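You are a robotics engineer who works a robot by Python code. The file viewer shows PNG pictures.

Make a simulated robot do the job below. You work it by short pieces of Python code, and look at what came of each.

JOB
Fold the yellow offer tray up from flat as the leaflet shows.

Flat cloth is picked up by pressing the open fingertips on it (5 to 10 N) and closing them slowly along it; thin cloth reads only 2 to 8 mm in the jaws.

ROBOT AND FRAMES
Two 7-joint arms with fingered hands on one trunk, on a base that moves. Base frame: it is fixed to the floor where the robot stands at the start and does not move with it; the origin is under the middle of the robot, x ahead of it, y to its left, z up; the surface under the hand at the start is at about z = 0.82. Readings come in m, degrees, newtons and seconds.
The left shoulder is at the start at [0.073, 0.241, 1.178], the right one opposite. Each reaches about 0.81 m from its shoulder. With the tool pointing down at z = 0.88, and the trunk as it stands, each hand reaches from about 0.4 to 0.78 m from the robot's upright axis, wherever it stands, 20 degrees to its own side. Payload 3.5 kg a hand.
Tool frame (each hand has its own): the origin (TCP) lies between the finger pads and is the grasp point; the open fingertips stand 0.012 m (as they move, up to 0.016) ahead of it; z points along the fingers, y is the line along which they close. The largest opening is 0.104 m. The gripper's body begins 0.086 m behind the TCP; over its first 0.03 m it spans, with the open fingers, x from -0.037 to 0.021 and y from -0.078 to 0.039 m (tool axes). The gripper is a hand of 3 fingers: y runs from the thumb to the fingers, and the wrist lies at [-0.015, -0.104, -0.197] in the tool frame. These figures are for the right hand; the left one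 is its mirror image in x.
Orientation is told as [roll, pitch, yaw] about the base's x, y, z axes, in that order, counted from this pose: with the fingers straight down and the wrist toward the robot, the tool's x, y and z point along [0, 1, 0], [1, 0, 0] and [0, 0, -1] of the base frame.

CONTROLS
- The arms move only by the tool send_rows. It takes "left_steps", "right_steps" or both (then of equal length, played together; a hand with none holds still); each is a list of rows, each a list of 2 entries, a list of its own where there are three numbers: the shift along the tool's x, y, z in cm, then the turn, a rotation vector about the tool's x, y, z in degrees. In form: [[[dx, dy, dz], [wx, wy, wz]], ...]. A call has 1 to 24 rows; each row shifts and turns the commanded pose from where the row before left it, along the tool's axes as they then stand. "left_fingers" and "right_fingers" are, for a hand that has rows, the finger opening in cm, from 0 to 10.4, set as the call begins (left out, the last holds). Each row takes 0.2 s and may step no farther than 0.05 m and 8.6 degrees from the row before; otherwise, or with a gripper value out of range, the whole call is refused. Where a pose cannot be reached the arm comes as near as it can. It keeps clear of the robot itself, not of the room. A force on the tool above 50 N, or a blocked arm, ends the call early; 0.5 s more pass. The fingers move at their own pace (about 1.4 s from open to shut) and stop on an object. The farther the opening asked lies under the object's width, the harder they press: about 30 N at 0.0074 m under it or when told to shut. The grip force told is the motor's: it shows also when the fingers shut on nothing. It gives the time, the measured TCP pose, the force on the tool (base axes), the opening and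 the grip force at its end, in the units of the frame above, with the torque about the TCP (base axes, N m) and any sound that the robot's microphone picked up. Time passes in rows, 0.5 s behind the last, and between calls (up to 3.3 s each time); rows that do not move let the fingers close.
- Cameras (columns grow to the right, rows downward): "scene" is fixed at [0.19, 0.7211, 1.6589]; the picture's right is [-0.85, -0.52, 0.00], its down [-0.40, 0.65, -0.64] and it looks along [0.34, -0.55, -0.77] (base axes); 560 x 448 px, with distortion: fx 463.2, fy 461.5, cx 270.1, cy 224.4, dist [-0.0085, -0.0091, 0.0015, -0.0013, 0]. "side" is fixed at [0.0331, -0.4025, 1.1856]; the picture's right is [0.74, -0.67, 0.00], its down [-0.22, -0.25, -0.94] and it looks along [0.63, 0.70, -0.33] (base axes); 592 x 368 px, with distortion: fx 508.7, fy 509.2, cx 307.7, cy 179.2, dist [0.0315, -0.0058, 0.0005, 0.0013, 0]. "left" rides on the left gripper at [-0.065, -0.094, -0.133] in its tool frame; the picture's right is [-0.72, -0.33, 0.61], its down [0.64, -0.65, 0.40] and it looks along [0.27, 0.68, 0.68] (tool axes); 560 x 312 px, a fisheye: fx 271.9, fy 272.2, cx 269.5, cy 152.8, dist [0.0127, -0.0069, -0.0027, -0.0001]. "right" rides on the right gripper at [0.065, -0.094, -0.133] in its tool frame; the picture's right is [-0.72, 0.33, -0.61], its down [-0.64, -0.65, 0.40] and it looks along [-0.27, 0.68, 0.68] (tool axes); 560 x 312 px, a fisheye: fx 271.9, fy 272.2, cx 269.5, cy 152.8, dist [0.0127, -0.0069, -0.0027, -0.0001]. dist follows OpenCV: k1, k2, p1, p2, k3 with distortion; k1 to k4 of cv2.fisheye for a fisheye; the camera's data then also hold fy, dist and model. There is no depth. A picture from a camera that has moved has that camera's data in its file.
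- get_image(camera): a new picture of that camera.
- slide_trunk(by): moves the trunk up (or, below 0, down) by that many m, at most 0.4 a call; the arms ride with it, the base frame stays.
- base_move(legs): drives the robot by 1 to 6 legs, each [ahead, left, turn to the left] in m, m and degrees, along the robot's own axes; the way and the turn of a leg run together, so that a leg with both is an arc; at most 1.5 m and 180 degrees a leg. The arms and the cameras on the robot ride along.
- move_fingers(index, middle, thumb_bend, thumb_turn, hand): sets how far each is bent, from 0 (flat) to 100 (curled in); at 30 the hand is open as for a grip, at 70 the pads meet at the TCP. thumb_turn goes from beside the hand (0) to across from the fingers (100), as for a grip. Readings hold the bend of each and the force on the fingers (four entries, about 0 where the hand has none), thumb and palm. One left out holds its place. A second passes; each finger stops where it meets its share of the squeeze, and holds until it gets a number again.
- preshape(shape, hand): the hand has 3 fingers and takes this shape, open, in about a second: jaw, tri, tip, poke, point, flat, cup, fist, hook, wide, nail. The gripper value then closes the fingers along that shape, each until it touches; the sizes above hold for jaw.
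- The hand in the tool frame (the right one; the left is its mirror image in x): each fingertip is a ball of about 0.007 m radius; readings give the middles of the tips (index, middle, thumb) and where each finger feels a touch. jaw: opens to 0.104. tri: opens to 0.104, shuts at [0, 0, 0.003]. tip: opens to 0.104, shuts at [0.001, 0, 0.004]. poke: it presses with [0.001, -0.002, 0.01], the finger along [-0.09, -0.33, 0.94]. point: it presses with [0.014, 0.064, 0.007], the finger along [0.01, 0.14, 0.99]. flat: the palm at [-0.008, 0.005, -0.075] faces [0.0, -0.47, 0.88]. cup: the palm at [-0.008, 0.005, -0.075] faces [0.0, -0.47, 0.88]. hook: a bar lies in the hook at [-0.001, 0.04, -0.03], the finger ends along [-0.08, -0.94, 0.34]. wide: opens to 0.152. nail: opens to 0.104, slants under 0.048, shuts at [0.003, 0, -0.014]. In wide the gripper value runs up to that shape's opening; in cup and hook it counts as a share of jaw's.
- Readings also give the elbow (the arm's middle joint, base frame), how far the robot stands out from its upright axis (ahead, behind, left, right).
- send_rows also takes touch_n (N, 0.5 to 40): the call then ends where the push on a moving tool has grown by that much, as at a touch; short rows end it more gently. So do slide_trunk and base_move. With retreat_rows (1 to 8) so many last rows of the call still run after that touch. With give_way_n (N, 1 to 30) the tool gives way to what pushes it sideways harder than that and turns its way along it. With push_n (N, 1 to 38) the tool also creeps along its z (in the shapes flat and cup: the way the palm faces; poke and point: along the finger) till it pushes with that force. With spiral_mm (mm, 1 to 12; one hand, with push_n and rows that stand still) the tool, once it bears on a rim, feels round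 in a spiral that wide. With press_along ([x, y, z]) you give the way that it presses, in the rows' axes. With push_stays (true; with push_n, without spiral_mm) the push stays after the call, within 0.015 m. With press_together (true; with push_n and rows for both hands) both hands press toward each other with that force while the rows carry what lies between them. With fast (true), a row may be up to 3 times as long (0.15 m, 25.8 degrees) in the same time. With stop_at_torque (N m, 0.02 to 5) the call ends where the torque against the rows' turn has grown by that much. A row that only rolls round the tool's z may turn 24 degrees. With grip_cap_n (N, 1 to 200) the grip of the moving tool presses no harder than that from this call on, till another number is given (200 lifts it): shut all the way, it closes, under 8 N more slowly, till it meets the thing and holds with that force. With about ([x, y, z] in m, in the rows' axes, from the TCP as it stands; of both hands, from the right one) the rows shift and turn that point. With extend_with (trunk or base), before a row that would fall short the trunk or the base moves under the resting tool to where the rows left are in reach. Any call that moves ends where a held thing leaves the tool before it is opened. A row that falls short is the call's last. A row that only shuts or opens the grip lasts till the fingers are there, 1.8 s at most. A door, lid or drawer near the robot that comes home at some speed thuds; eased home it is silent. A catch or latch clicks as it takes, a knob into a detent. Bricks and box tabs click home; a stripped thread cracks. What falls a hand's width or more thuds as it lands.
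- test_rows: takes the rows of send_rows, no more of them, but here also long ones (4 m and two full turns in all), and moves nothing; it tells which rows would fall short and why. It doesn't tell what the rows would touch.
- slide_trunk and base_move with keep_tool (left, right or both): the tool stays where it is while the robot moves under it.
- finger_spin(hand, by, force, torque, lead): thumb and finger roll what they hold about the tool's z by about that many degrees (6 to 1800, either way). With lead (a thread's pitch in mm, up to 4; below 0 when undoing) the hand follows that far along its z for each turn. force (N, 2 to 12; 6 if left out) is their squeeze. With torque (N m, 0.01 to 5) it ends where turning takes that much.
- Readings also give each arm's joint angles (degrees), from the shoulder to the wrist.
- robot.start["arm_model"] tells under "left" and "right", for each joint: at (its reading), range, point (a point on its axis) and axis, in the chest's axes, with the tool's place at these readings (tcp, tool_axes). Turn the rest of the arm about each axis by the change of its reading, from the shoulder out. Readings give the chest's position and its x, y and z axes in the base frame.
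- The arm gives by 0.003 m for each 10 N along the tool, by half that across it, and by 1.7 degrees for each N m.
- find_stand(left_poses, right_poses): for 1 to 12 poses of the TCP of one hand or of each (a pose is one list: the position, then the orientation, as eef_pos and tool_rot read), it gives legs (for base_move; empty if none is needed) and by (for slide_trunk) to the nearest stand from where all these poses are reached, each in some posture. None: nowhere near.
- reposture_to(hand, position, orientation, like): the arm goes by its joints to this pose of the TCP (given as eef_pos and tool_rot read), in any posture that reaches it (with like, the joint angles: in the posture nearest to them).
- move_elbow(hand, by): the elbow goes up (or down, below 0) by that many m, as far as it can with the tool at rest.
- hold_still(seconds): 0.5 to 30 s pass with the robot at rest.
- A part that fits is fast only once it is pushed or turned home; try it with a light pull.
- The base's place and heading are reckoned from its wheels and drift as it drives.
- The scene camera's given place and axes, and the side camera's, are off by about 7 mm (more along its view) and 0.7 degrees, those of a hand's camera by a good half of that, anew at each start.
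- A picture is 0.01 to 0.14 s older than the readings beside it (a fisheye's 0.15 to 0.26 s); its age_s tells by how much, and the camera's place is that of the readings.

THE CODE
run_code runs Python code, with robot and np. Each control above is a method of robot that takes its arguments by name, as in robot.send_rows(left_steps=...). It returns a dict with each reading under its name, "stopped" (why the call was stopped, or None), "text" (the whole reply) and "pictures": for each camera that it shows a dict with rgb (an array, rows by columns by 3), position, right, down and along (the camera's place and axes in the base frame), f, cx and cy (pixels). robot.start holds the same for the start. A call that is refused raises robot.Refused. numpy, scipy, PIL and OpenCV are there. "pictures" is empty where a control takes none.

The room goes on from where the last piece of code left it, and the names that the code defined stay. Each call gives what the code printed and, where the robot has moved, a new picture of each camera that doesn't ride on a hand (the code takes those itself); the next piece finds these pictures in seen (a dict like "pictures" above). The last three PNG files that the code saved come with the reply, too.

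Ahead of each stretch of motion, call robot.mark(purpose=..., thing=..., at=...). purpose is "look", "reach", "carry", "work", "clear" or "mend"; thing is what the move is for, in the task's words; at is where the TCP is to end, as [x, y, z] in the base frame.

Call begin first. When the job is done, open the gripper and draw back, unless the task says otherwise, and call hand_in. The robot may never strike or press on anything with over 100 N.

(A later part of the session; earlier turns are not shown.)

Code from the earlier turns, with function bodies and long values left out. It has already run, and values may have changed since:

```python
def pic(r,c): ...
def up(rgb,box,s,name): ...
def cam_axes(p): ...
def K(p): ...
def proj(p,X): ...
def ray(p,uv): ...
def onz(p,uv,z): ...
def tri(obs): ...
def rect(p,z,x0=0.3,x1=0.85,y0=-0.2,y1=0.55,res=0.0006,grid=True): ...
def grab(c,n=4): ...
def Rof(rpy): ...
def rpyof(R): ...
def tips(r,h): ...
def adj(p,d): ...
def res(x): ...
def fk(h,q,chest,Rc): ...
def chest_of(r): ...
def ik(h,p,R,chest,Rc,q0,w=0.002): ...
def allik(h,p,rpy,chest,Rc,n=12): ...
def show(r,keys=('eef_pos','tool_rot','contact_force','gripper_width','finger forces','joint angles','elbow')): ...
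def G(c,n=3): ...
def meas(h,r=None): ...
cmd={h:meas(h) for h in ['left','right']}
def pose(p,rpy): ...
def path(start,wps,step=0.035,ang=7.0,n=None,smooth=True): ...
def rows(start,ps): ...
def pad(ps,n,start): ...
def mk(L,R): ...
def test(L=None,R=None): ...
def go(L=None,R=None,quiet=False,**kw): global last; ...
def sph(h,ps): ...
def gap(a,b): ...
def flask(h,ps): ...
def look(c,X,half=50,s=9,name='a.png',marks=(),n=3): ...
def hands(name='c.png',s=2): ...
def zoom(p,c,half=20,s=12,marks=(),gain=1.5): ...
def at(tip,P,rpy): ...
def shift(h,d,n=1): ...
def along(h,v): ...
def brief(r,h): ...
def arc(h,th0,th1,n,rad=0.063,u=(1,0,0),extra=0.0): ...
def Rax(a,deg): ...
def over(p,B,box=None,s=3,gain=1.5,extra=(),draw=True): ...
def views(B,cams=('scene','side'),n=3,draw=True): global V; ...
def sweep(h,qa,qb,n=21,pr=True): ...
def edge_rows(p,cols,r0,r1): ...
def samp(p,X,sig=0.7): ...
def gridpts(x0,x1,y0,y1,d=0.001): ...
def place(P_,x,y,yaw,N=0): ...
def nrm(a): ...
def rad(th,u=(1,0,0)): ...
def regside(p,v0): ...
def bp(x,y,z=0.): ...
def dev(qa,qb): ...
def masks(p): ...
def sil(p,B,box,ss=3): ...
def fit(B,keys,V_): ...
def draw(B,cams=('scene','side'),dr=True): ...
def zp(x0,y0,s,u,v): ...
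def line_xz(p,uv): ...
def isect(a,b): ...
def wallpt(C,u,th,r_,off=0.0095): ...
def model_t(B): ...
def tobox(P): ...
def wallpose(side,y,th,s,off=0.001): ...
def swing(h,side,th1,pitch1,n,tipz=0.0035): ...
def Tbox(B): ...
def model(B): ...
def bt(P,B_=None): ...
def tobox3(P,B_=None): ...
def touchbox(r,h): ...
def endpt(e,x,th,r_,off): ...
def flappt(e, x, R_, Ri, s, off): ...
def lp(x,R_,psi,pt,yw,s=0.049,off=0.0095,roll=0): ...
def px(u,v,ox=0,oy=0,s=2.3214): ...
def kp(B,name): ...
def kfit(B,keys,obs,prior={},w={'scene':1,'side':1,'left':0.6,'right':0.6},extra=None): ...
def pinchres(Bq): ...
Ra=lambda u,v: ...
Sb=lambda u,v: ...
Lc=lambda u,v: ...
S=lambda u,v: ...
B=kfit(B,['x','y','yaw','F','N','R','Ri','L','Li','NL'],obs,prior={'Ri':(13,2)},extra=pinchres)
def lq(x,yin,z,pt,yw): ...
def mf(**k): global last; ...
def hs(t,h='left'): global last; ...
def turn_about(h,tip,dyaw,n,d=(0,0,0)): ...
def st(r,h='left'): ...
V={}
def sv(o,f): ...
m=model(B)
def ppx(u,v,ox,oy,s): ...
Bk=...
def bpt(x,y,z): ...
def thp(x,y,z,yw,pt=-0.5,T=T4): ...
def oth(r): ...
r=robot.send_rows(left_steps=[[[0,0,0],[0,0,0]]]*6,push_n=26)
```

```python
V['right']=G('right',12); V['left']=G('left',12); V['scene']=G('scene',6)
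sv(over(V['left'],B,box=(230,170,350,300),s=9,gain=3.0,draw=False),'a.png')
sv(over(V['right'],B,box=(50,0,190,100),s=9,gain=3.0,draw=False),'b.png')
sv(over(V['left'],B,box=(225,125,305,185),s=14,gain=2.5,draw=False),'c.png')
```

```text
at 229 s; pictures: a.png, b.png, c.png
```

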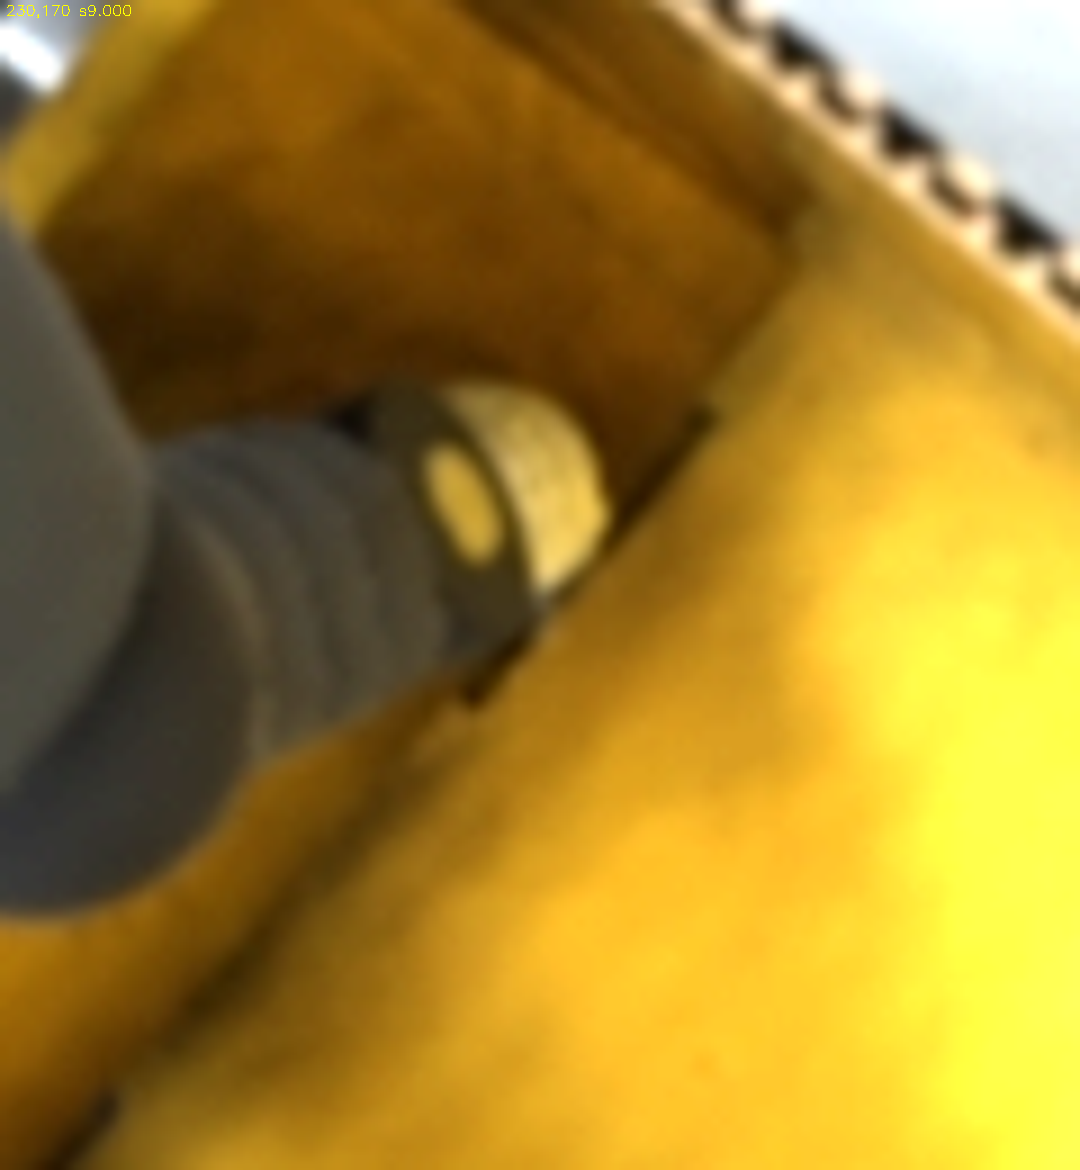

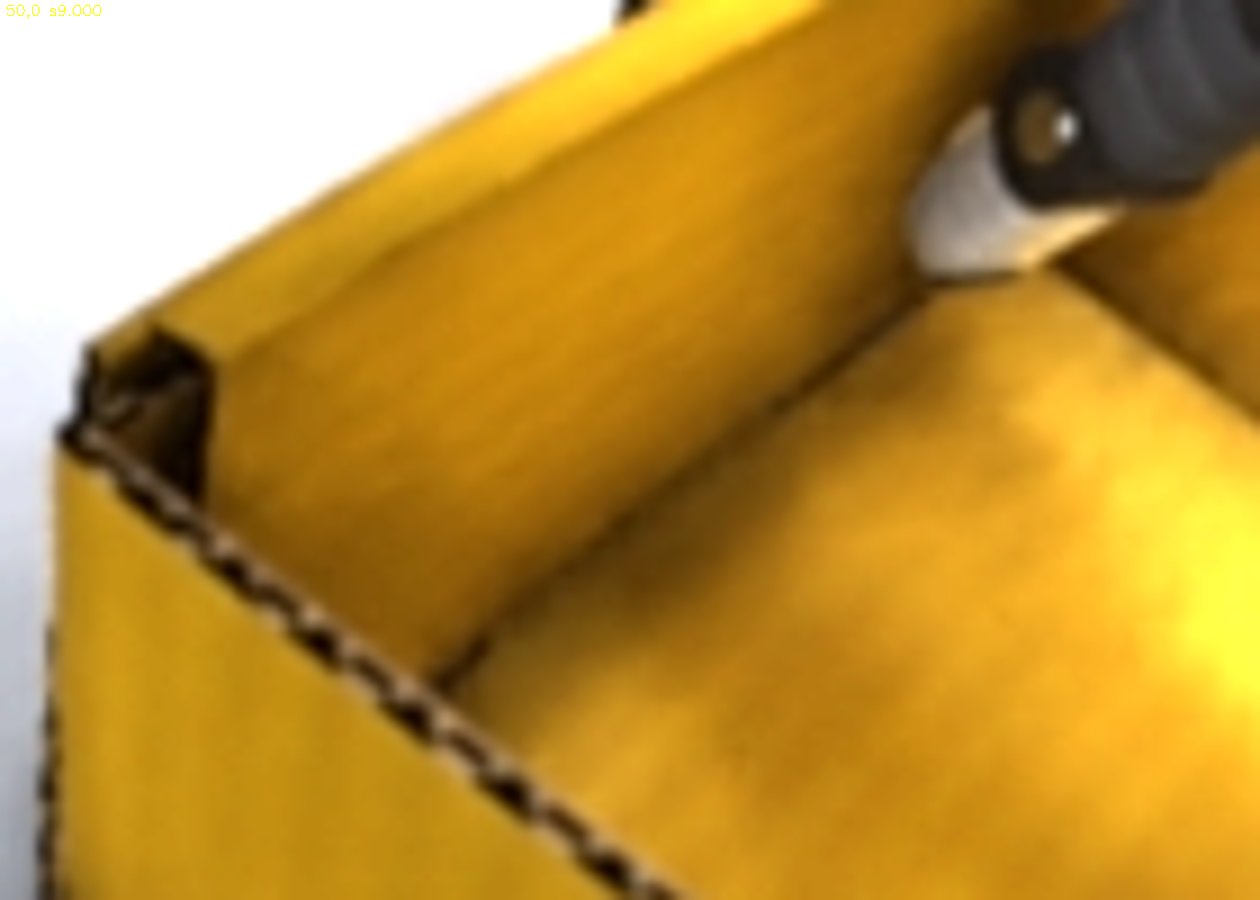

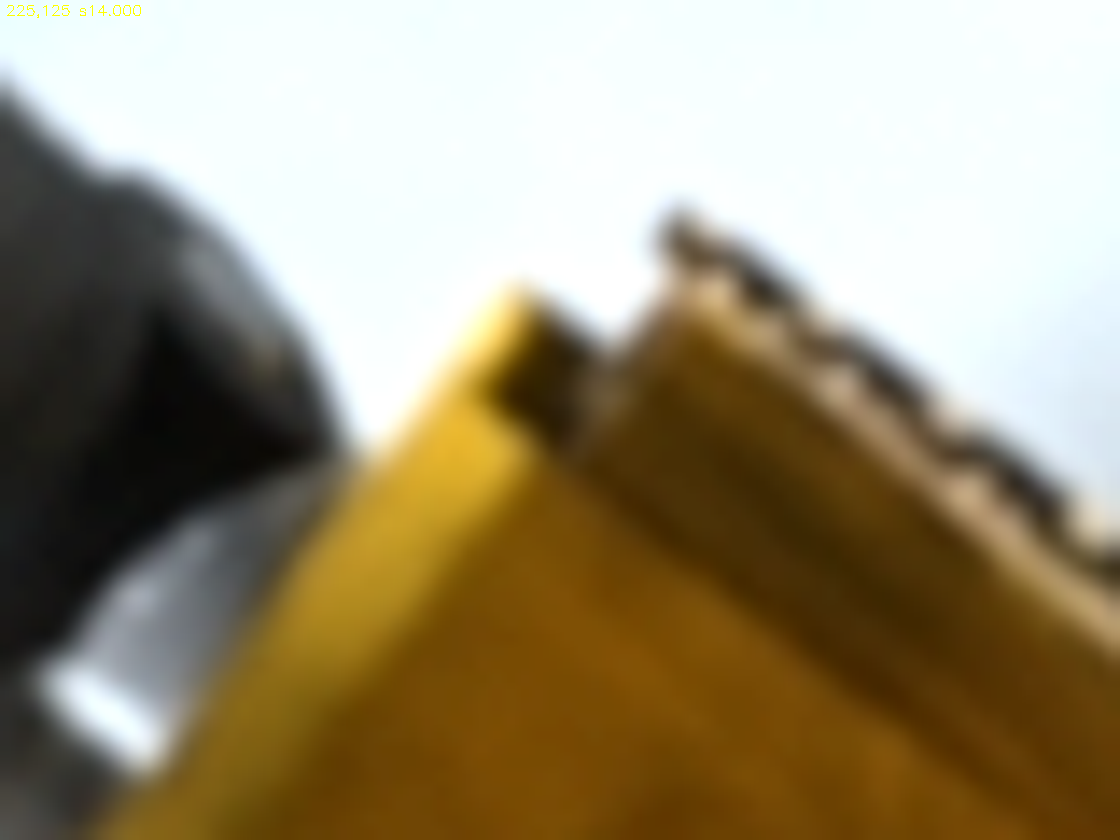

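```python
def onbx(p,uv,ax,val):
    o=tobox3(p['position']); d=tobox3(p['position']+np.array(ray(p,uv)).reshape(-1)[-3:])-o
    t=(val-o[ax])/d[ax]; return o+t*d
print(ray(V['left'],(100,100)))
print('cams',tobox3(V['left']['position']),tobox3(V['right']['position']))
for uv in [(470,708),(716,415),(455,690),(700,402),(795,250),(440,690),(115,1100),(818,195)]:
    print('L',uv,np.round(onbx(V['left'],px(*uv,230,170,9),2,0.0),4))
for uv in [(158,325),(217,365),(205,505)]:
    print('R strip',uv,np.round(onbx(V['right'],px(*uv,50,0,9),0,-0.0685),4))
for uv in [(90,345),(78,410)]:
    print('R wall',uv,np.round(onbx(V['right'],px(*uv,50,0,9),0,-0.0725),4))
for uv in [(480,640),(780,405),(925,305)]:
    print('R floor',uv,np.round(onbx(V['right'],px(*uv,50,0,9),2,0),4))
for uv in [(520,290),(490,390),(540,445),(600,350)]:
    print('L top',uv,np.round(onbx(V['left'],px(*uv,225,125,14),0,0.0685),4),np.round(onbx(V['left'],px(*uv,225,125,14),2,0.0655),4))
```

```text
[-0.4305036   0.89613451 -0.10774784]
cams [0.0821632  0.00553084 0.1537762 ] [-0.16135268  0.03441885  0.17832778]
L (470, 708) [0.0258 0.1057 0.    ]
L (716, 415) [0.0556 0.1053 0.    ]
L (455, 690) [0.0258 0.1078 0.    ]
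L (700, 402) [0.0555 0.1072 0.    ]
L (795, 250) [0.0689 0.109  0.    ]
L (440, 690) [0.0249 0.1089 0.    ]
L (115, 1100) [-0.0208  0.1065  0.    ]
L (818, 195) [0.0732 0.1104 0.    ]
R strip (158, 325) [-0.0685  0.1139  0.0658]
R strip (217, 365) [-0.0685  0.1083  0.0663]
R strip (205, 505) [-0.0685  0.1072  0.0547]
R wall (90, 345) [-0.0725  0.116   0.0653]
R wall (78, 410) [-0.0725  0.1163  0.0595]
R floor (480, 640) [-0.0204  0.1093  0.    ]
R floor (780, 405) [0.0278 0.1082 0.    ]
R floor (925, 305) [0.0547 0.1072 0.    ]
L top (520, 290) [ 0.0685  0.2353 -0.0389] [0.0759 0.1108 0.0655]
L top (490, 390) [0.0685 0.1511 0.0293] [0.0725 0.1088 0.0655]
L top (540, 445) [0.0685 0.1418 0.0327] [0.0722 0.1049 0.0655]
L top (600, 350) [ 0.0685  0.2307 -0.0453] [0.0761 0.1053 0.0655]
at 229 s; pictures: none, as the robot has not moved
```

```python
LOG=[]
if not hasattr(robot,'_gi0'):
    try:
        _gi0=robot.get_image
        def _gi(**k):
            q=_gi0(**k); tx=q.get('text','')
            if any(w in tx.lower() for w in ('sound','click','thud','heard')): print('PIC TEXT:',tx)
            LOG.append(tx); return q
        robot.get_image=lambda *a,**k: _gi(**(dict(camera=a[0],**k) if a else k))
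        robot._gi0=_gi0
    except Exception as e: print('wrap',e)
robot.mark(purpose='work',thing='left inner flap of the offer tray',at=[0.4116,0.404,0.847])
r=robot.send_rows(left_steps=[[[0,0,0],[0,0,0]]]*7,push_n=9,grip_cap_n=8); st(r); st(r,'right'); oth(r); print(r['left_touch'], r['left_fingertips'], r['left_grasp_force'],r['left_gripper_width'])
V['right']=G('right',8); V['left']=G('left',8)
print(LOG[-1:])
sv(over(V['left'],B,box=(230,170,350,300),s=9,gain=3.0,draw=False),'a.png')
sv(over(V['right'],B,box=(50,0,190,100),s=9,gain=3.0,draw=False),'b.png')
```

```text
t 231.1 stopped None sound []
left pos [0.4126 0.4037 0.8452] rot [0.3, -0.5, 84.8] F [-0.7, 2.5, 6.5] bend [70.0, 71.0, 62.0, 100.0] ff [4.3, 2.2, 0.1, 0.1, 4.4, 0.1]
 tips box [[0.0506, 0.1201, 0.0195], [0.0328, 0.1202, 0.0205], [0.0401, 0.0996, 0.0222]]
t 231.1 stopped None sound []
right pos [0.3328 0.2291 0.8636] rot [-0.1, -1.3, 4.7] F [0.2, 0.1, 16.0] bend [72.0, 72.0, 65.0, 100.0] ff [20.2, 10.1, 0.0, 0.0, 28.5, 0.1]
 tips box [[-0.0697, -0.035, 0.0389], [-0.0693, -0.0515, 0.0388], [-0.082, -0.0413, 0.0391]]
['t: 231.1']
[[-0.0071, 0.0028, 0.0033], [0.0095, -0.0022, 0.0024], [-0.0013, -0.0092, 0.0022]] [[-0.0056, 0.0079, 0.0039], [0.0114, 0.0029, 0.0029], [-0.0014, -0.0147, 0.001]] 8.3 0.0102
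['taken']
at 231 s; pictures: scene, side, a.png, b.png
```

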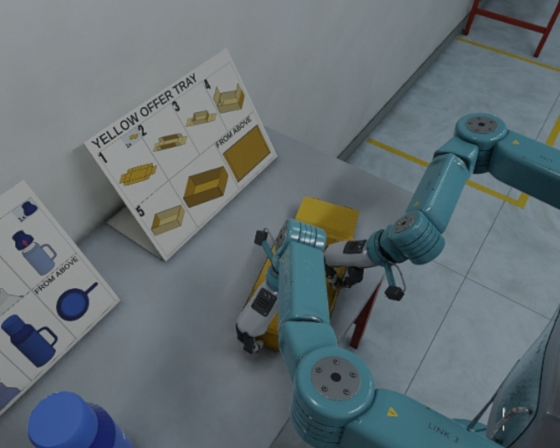

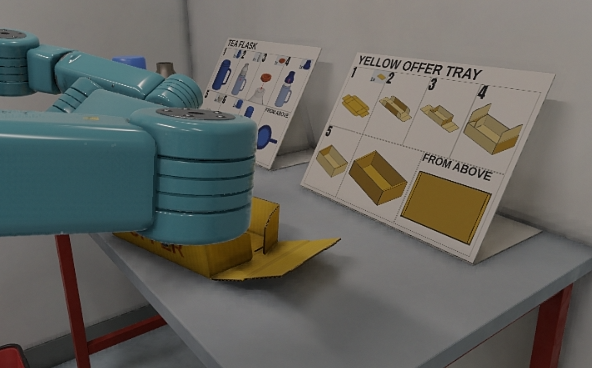

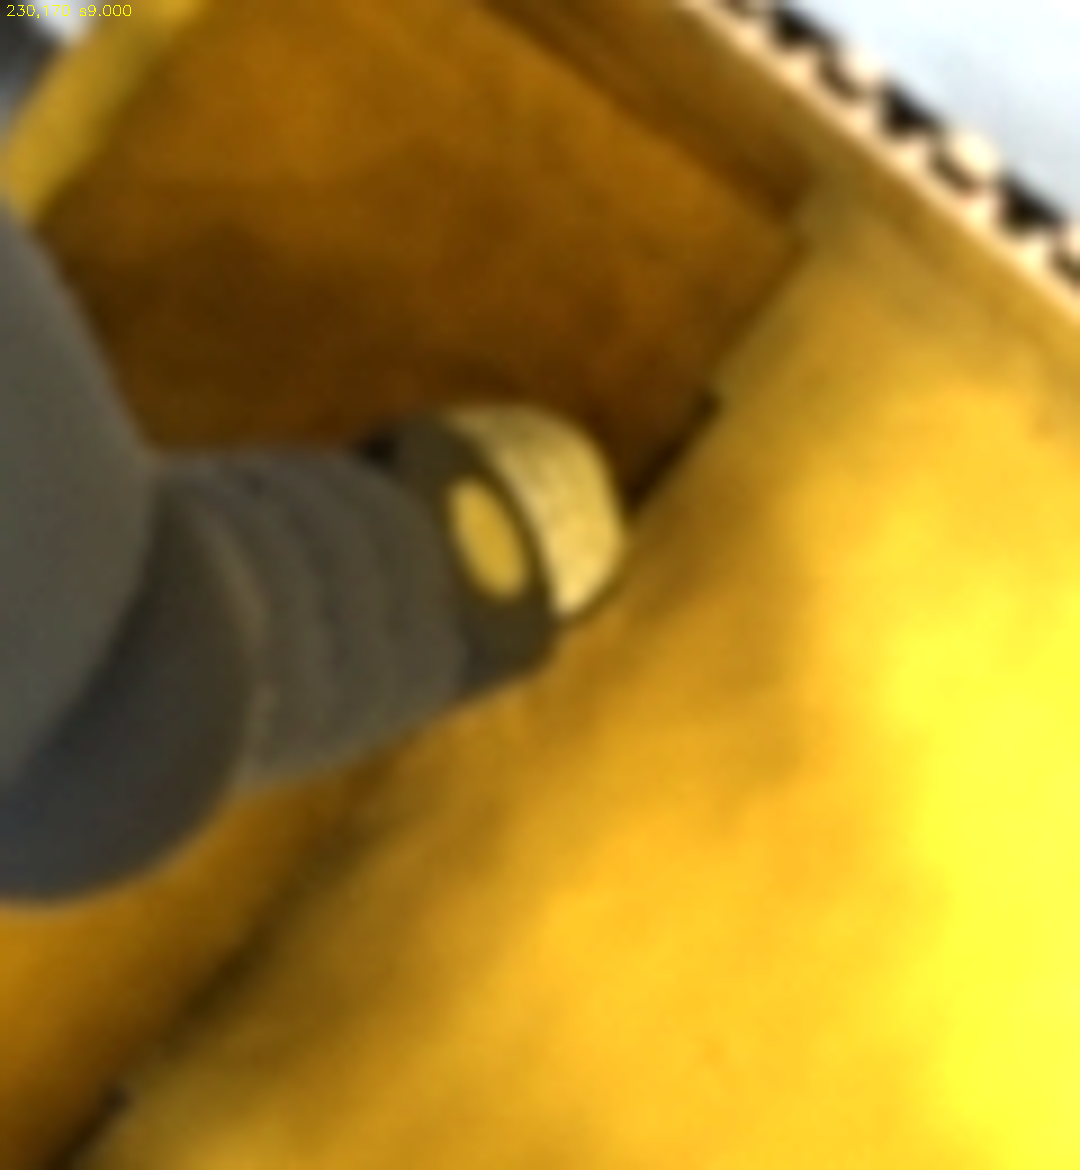

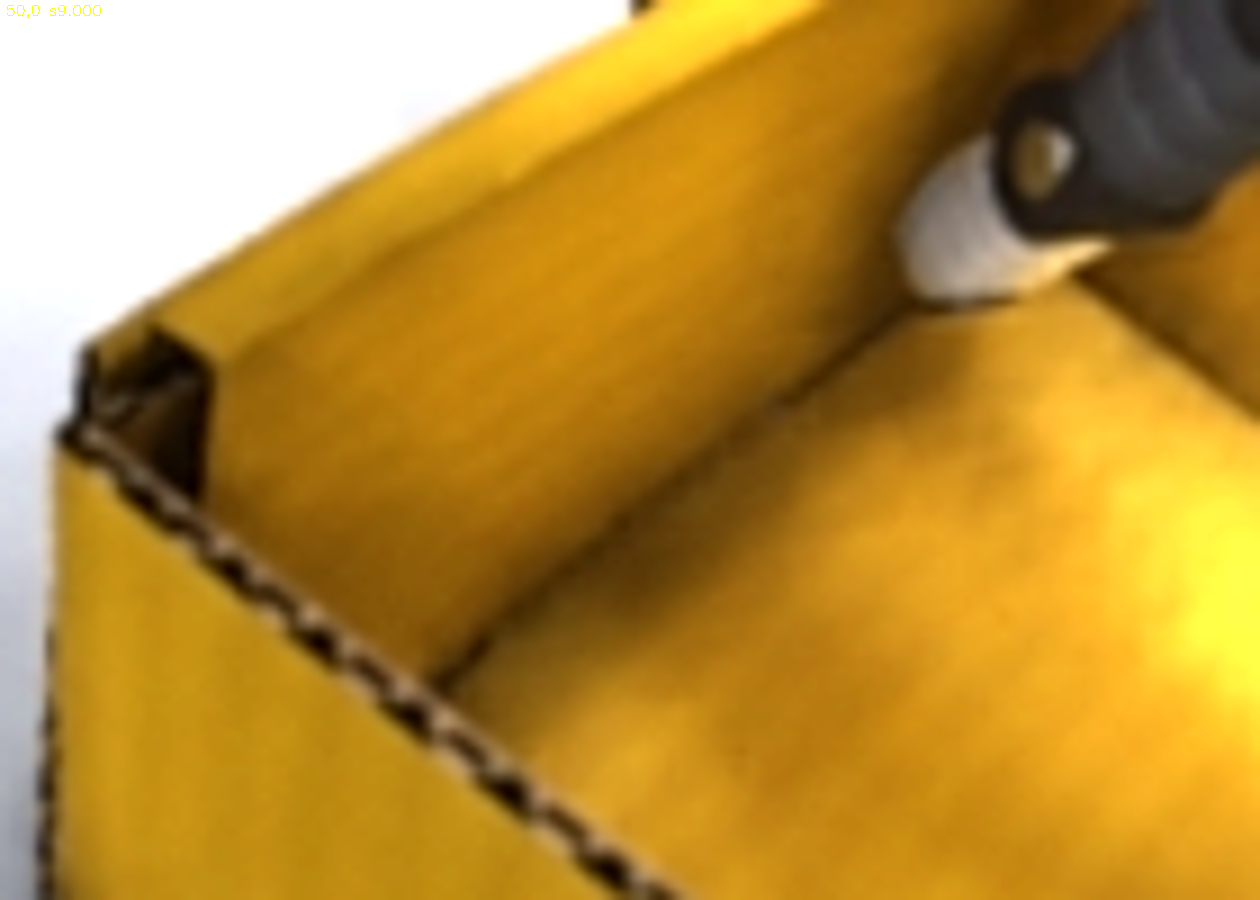

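```python
robot.mark(purpose='work',thing='left inner flap of the offer tray',at=[0.4126,0.4037,0.845])
r=robot.send_rows(left_steps=[[[0,0,0],[0,0,0]]],left_fingers=2.4); st(r); st(r,'right'); oth(r); print(r['left_touch'], r['left_fingertips'], r['left_grasp_force'],r['left_gripper_width'])
Vold={k:V[k] for k in ('left','right')}
V['right']=G('right',8); V['left']=G('left',8)
sv(over(V['left'],B,box=(230,170,350,300),s=9,gain=3.0,draw=False),'a.png')
sv(over(V['right'],B,box=(50,0,190,100),s=9,gain=3.0,draw=False),'b.png')
```

```text
t 233.4 stopped None sound []
left pos [0.4134 0.4047 0.8444] rot [0.4, -0.5, 84.6] F [0.3, -0.7, -0.1] bend [61.0, 61.0, 60.0, 100.0] ff [0.0, 0.0, 0.1, 0.0, 0.0, 0.0]
 tips box [[0.0551, 0.1311, 0.0189], [0.0381, 0.1363, 0.0187], [0.0379, 0.0954, 0.0194]]
t 233.4 stopped None sound []
right pos [0.3329 0.2291 0.8635] rot [-0.1, -1.3, 4.9] F [-0.6, -0.3, 15.6] bend [72.0, 72.0, 65.0, 100.0] ff [19.9, 9.8, 0.0, 0.0, 28.8, 0.0]
 tips box [[-0.0696, -0.035, 0.0388], [-0.0692, -0.0515, 0.0387], [-0.0819, -0.0413, 0.039]]
['t: 233.4']
Traceback (most recent call last):
  File "code146", line 2, in <module>
    r=robot.send_rows(left_steps=[[[0,0,0],[0,0,0]]],left_fingers=2.4); st(r); st(r,'right'); oth(r); print(r['left_touch'], r['left_fingertips'], r['left_grasp_force'],r['left_gripper_width'])
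                                                                                                            ~^^^^^^^^^^^^^^
KeyError: 'left_touch'
at 234 s; pictures: scene, side
```

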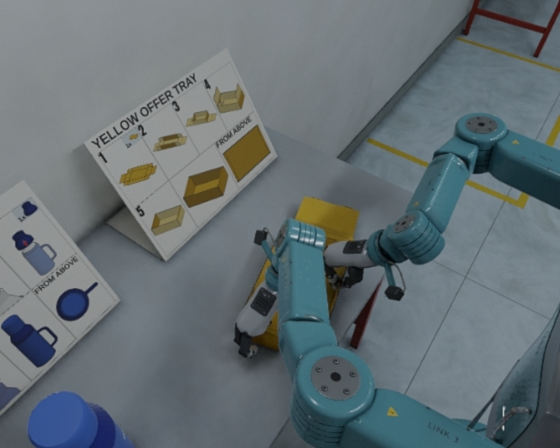

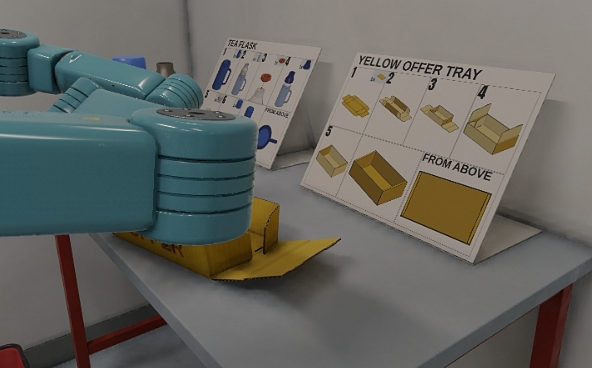

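```python
Vold={k:V[k] for k in ('left','right')}
V['right']=G('right',8); V['left']=G('left',8)
sv(over(V['left'],B,box=(230,170,350,300),s=9,gain=3.0,draw=False),'a.png')
sv(over(V['right'],B,box=(50,0,190,100),s=9,gain=3.0,draw=False),'b.png')
```

```text
at 234 s; pictures: a.png, b.png
```

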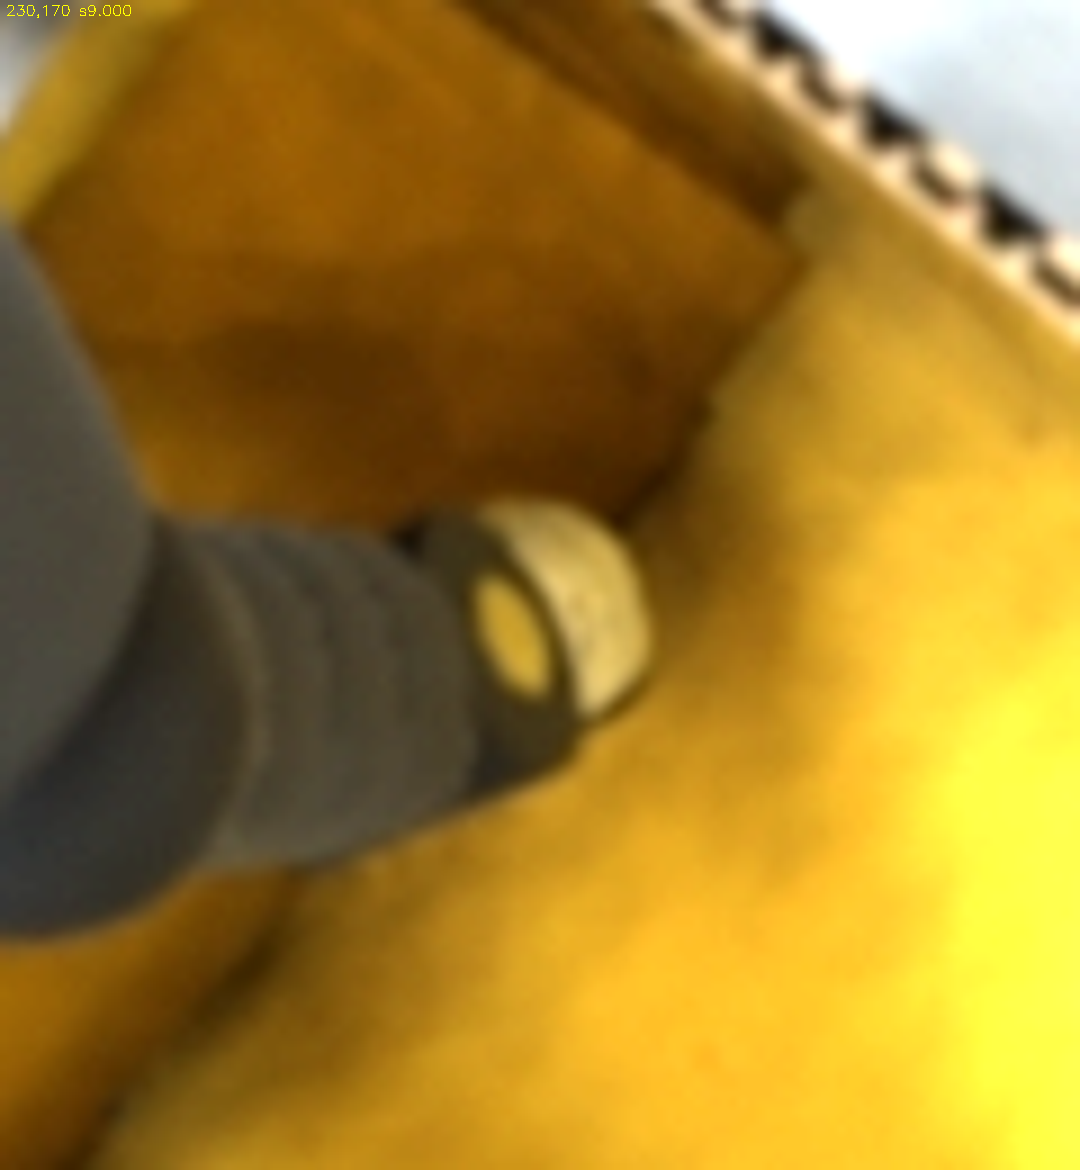

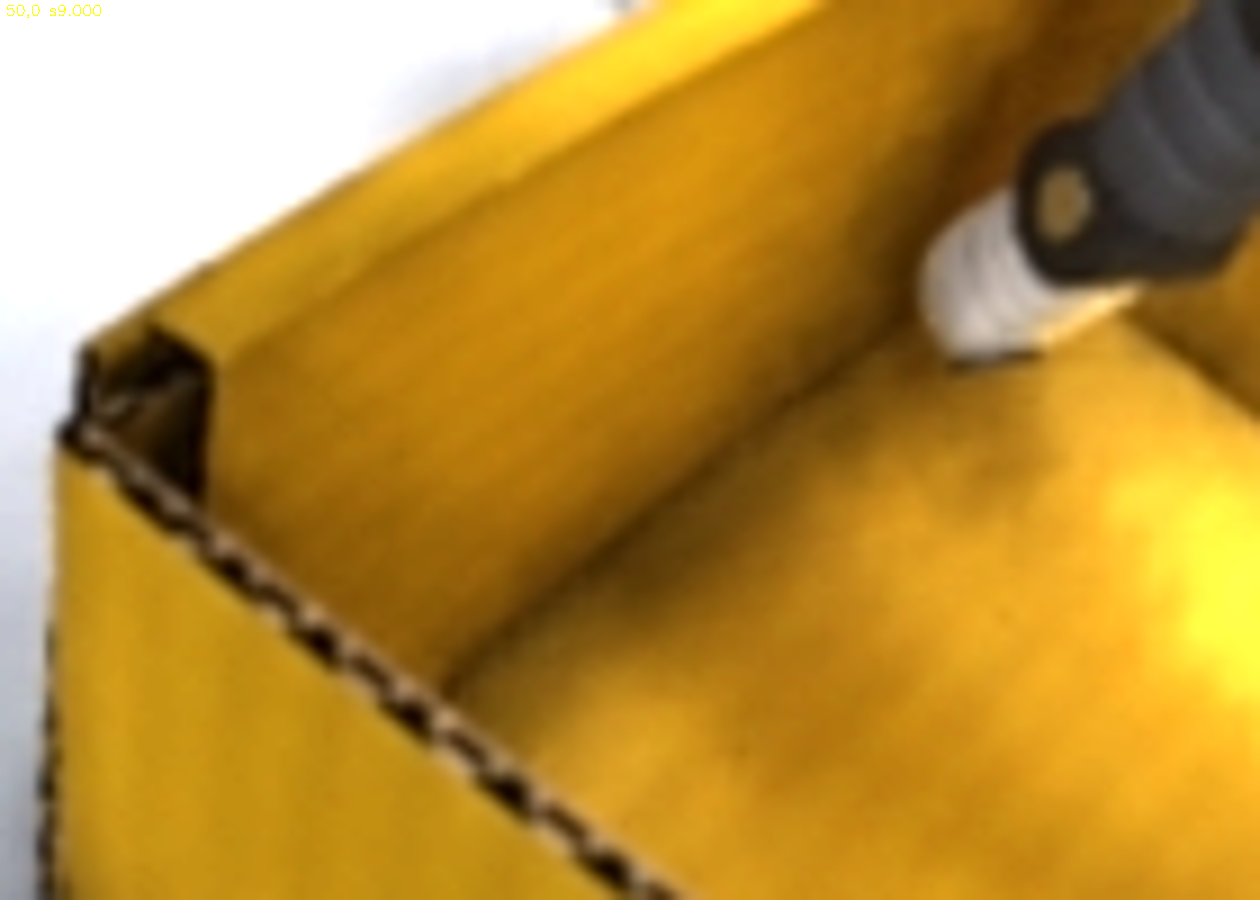

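```python
cmd['left']=(np.array(r['left_eef_pos']),Rof(r['left_tool_rot']))
print(tobox3(cmd['left'][0]))
w0=pose(bpt(0.042,0.1115,0.060),[0.3,-0.5,84.6])
w1=pose(bpt(0.034,0.1080,0.086),[0.3,-0.5,85.5])
Lp=path(cmd['left'],[w0,w1],n=4)
robot.mark(purpose='reach',thing='top of the left end wall of the offer tray',at=[float(v) for v in w1[0]])
r=go(L=Lp,quiet=True,grip_cap_n=200); st(r); oth(r)
robot.mark(purpose='work',thing='top of the left end wall of the offer tray',at=[float(v) for v in bpt(0.034,0.108,0.073)])
r=robot.send_rows(left_steps=[[[0,0,0.2],[0,0,0]]]*2+[[[0,0,0],[0,0,0]]]*7,left_fingers=0,push_n=20); st(r); st(r,'right'); oth(r); print(r.get('left_touch'), r['left_fingertips'], r['left_grasp_force'],r['left_gripper_width'])
Vold={k:V[k] for k in ('left','right')}
V['right']=G('right',8); V['left']=G('left',8)
sv(over(V['left'],B,box=(180,130,400,312),s=5,gain=2.5,draw=False),'a.png')
sv(over(V['right'],B,box=(50,0,190,100),s=9,gain=3.0,draw=False),'b.png')
```

```text
[0.04392505 0.11494333 0.02257625]
t 234.8 stopped None sound []
left pos [0.4043 0.394  0.9062] rot [0.4, -0.1, 85.6] F [-1.2, 0.3, -0.7] bend [61.0, 61.0, 60.0, 100.0] ff [0.0, 0.0, 0.1, 0.1, 0.0, 0.0]
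 tips box [[0.0437, 0.1225, 0.0805], [0.0265, 0.1273, 0.0803], [0.0269, 0.0865, 0.0819]]
['t: 234.8']
t 237.2 stopped None sound ['heard: click, click']
left pos [0.4042 0.3976 0.8975] rot [-0.2, -0.8, 85.8] F [-0.8, 5.9, 17.8] bend [71.0, 72.0, 73.0, 100.0] ff [34.8, 0.0, 0.0, 0.0, 0.0, 0.0]
 tips box [[0.04, 0.1096, 0.0726], [0.0223, 0.1132, 0.0722], [0.031, 0.1099, 0.0745]]
t 237.2 stopped None sound ['heard: click, click']
right pos [0.3328 0.2291 0.8635] rot [-0.1, -1.3, 4.7] F [2.1, 0.0, 14.7] bend [72.0, 72.0, 65.0, 100.0] ff [21.0, 10.6, 0.0, 0.0, 28.4, 0.0]
 tips box [[-0.07, -0.0349, 0.0389], [-0.0693, -0.0515, 0.0387], [-0.082, -0.0413, 0.039]]
['t: 237.2', 'heard: click, click']
[[-0.0072, 0.0019, 0.0072], None, None] [[-0.0064, 0.0017, 0.0031], [0.0116, 0.0004, 0.0034], [0.0023, -0.0004, 0.0011]] 30.1 0.0001
at 237 s; pictures: scene, side, a.png, b.png
```

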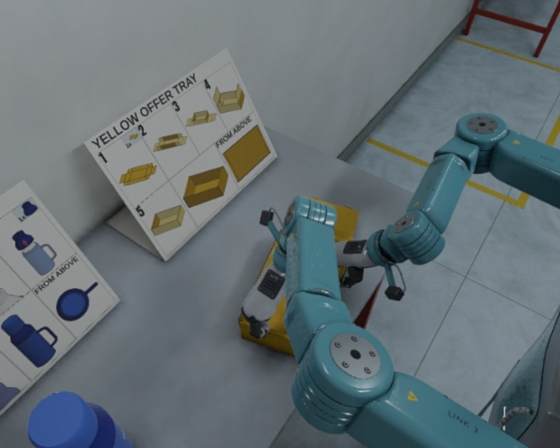

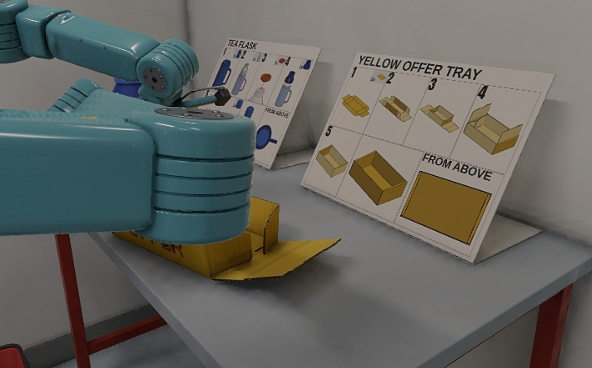

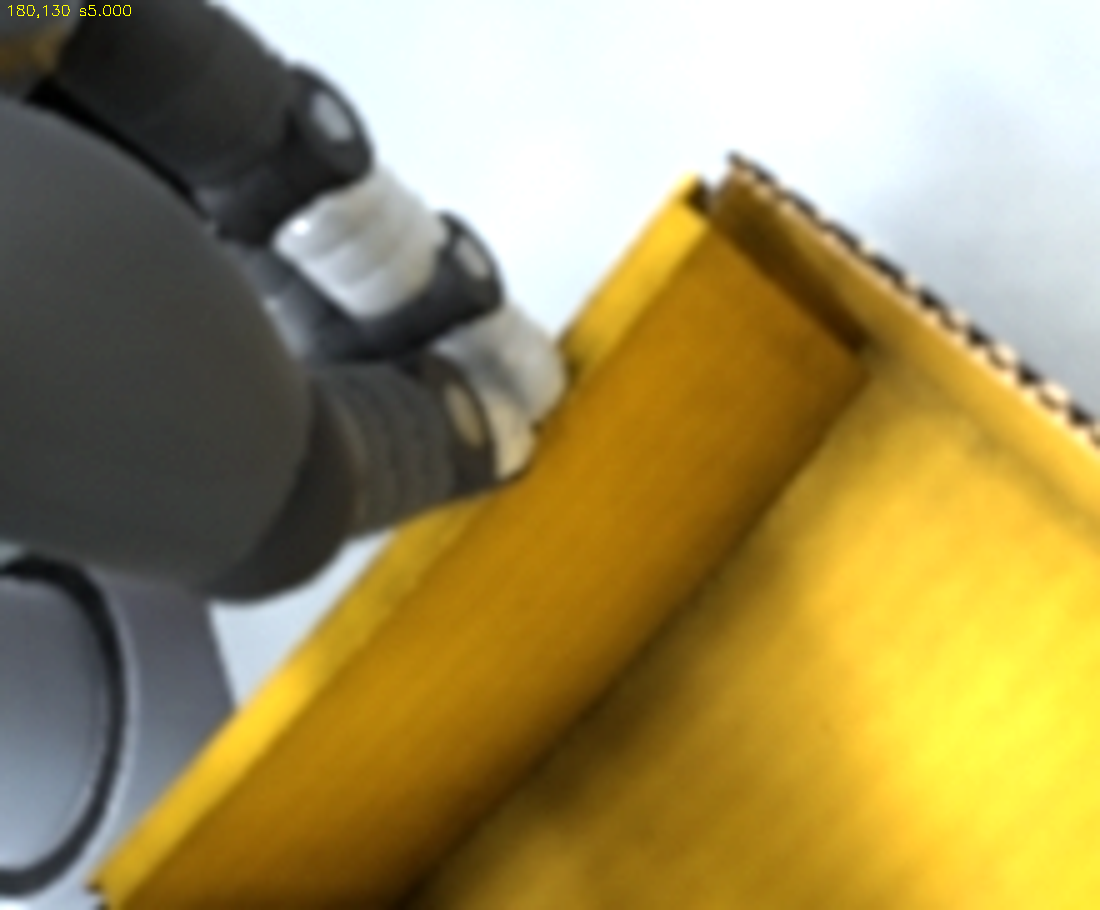

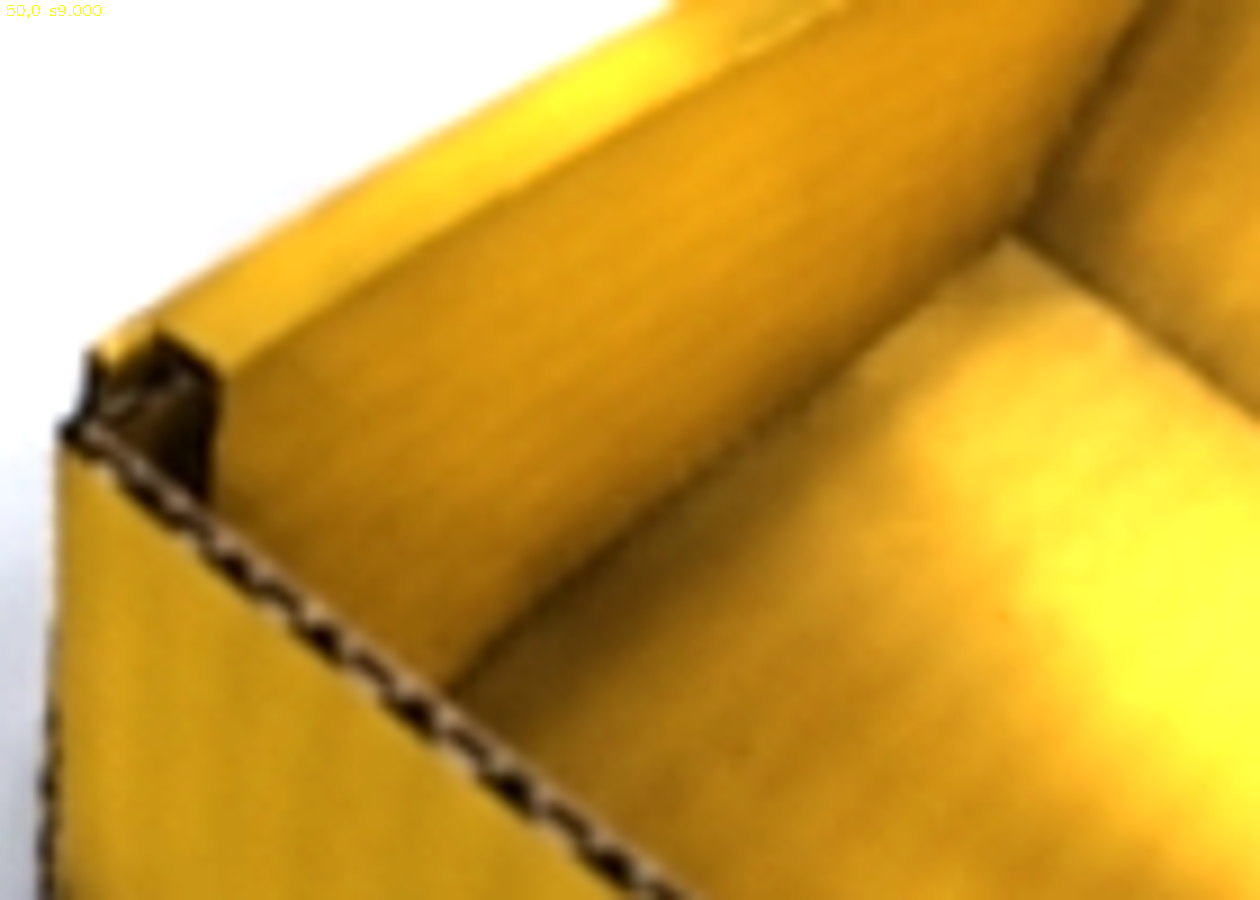

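```python
B['L']=92; B['Li']=180; B['N']=86; B['F']=86
views(B,('scene','side'),n=8,draw=False)
B=fit(B,['x','y','yaw','R','Ri','F','N'],[V['scene'],V['side']])
sv(over(V['side'],B,box=(190,185,360,300),s=7,gain=1.8,draw=False),'a.png')
sv(over(V['side'],B,box=(190,185,360,300),s=7,gain=1.8,draw=True),'b.png')
sv(over(V['scene'],B,s=-1,draw=True),'c.png')
print(robot.start['arm_model']['right']['range'],robot.start['arm_model']['left']['range'])
```

```text
{'x': 0.3921, 'y': 0.2779, 'yaw': 12.0171, 'N': 86.6829, 'NR': 71.0, 'NL': 92.0, 'tip': -0.1594, 'F': 98.3426, 'FL': 92.0, 'FR': 70.5702, 'rol': -0.1278, 'z': 0.8224, 'R': 16.8632, 'Ri': 3.9679, 'L': 92, 'Li': 180} 3219
[[-66.0, 170.0], [-23.0, 147.0], [-147.0, 147.0], [2.0, 144.0], [-164.0, 164.0], [-115.0, 115.0], [-172.0, 172.0]] [[-66.0, 170.0], [-23.0, 147.0], [-147.0, 147.0], [2.0, 144.0], [-164.0, 164.0], [-115.0, 115.0], [-172.0, 172.0]]
at 237 s; pictures: a.png, b.png, c.png
```

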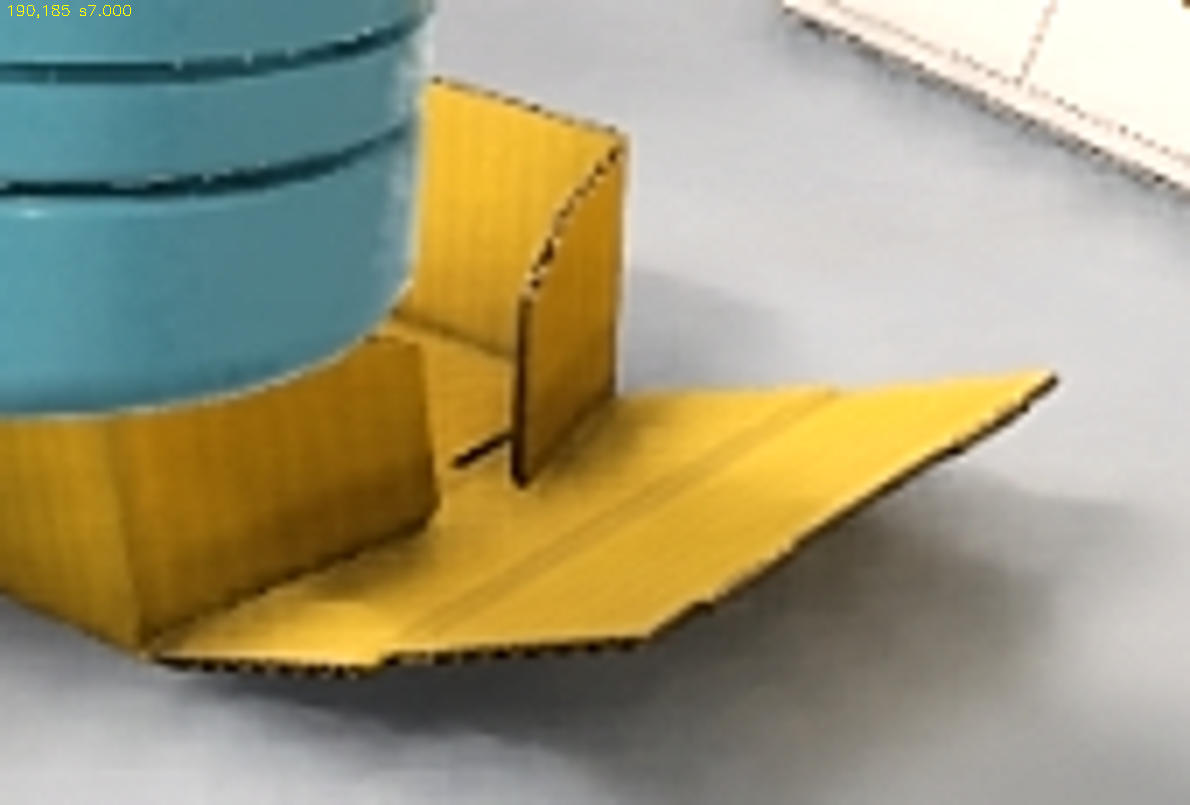

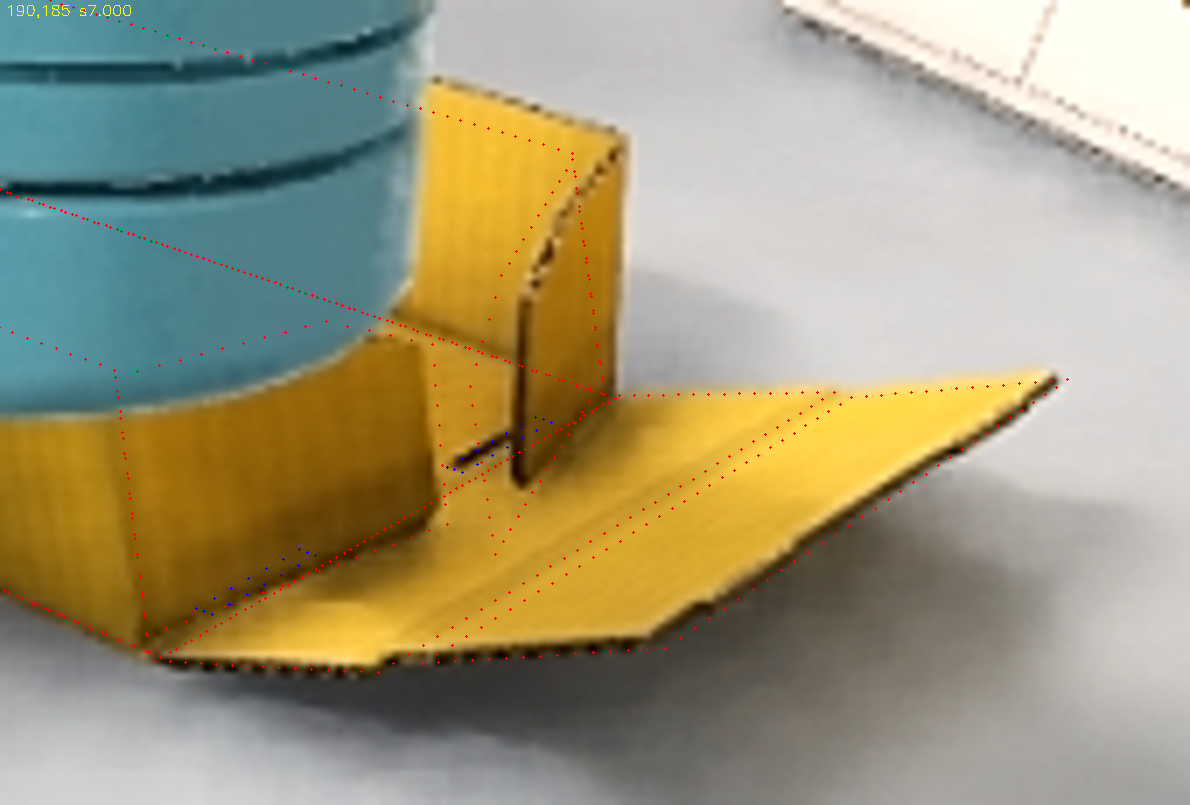

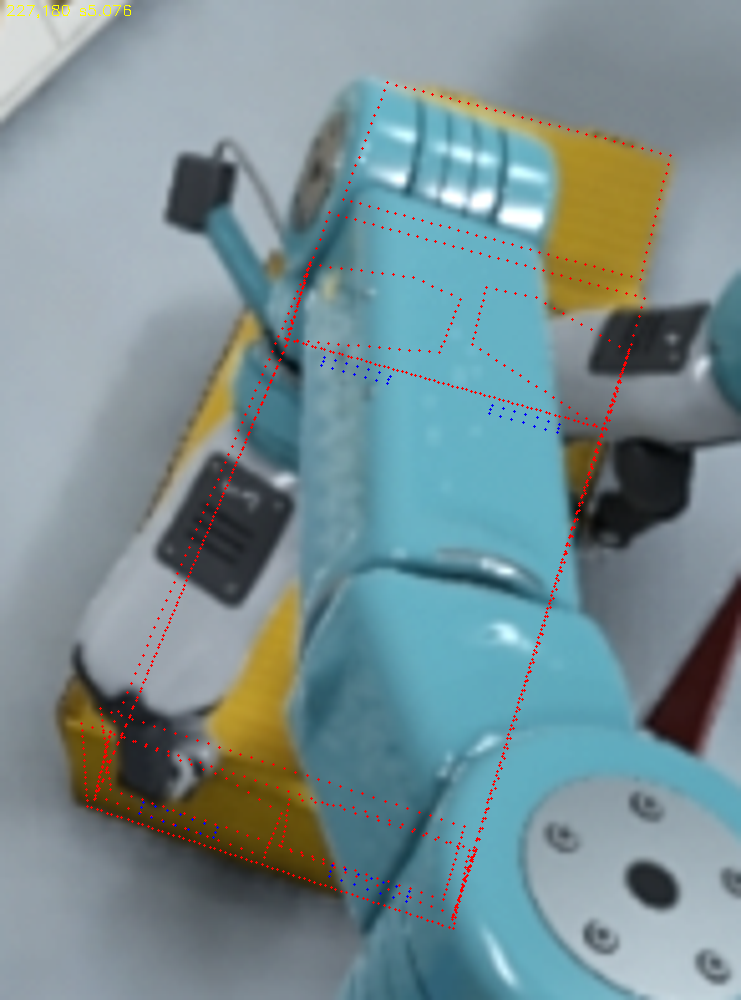

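```python
B['F']=85
s_=lambda u,v: px(u,v,190,185,7)
c_=lambda u,v: px(u,v,227,180,5.076)
obs=[('side',('floor',0),s_(147,655)),('side',('floor',1),s_(617,397)),
('side',('F',1),s_(625,135)),('side',('Ri',2),s_(1052,372)),('side',('Ri',3),s_(648,635)),
('side',('FR',3),s_(527,298)),('side',('FR',4),s_(520,485)),('side',('NR',3),s_(418,342)),('side',('NR',4),s_(438,515)),
('side',('R',3),s_(375,665)),('side',('R',2),s_(820,388)),
('scene',('Ri',3),c_(673,158)),('scene',('L',1),c_(75,803)),('scene',('L',2),c_(68,727)),('scene',('F',2),c_(58,710)),
('right',('N',2),px(75,432,50,0,9)),('right',('L',3),px(92,348,50,0,9)),
('left',('F',2),px(735,160,180,130,5)),('left',('L',2),px(693,178,180,130,5)),('left',('L',3),px(88,888,180,130,5))]
Bk=kfit(dict(B,tip=0,rol=0),['x','y','yaw','R','Ri','N','F','L','NR','FR'],obs,prior={})
m=model(Bk); B.update(Bk)
for k in ('NR','FR','R','Ri'): print(k, np.round([tobox3(p) for p in m[k]],4).tolist())
sv(over(V['side'],B,box=(190,185,360,300),s=7,gain=1.8,draw=True),'b.png')
```

```text
Traceback (most recent call last):
  File "code150", line 11, in <module>
    Bk=kfit(dict(B,tip=0,rol=0),['x','y','yaw','R','Ri','N','F','L','NR','FR'],obs,prior={})
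  File "code108", line 14, in kfit
    s=least_squares(f,np.zeros(len(keys)),loss='soft_l1'); Bq=mkB(s.x); Bq={k:round(float(v),4) for k,v in Bq.items()}
  File "code108", line 10, in f
    Bq=mkB(v); M=model(Bq); e=[w[c]*(proj(V[c],(M[k].mean(0) if i=='c' else M[k][i]))-uv) for c,(k,i),uv in obs]
                                          ~^^^
KeyError: 'right'
at 237 s; pictures: none, as the robot has not moved
```

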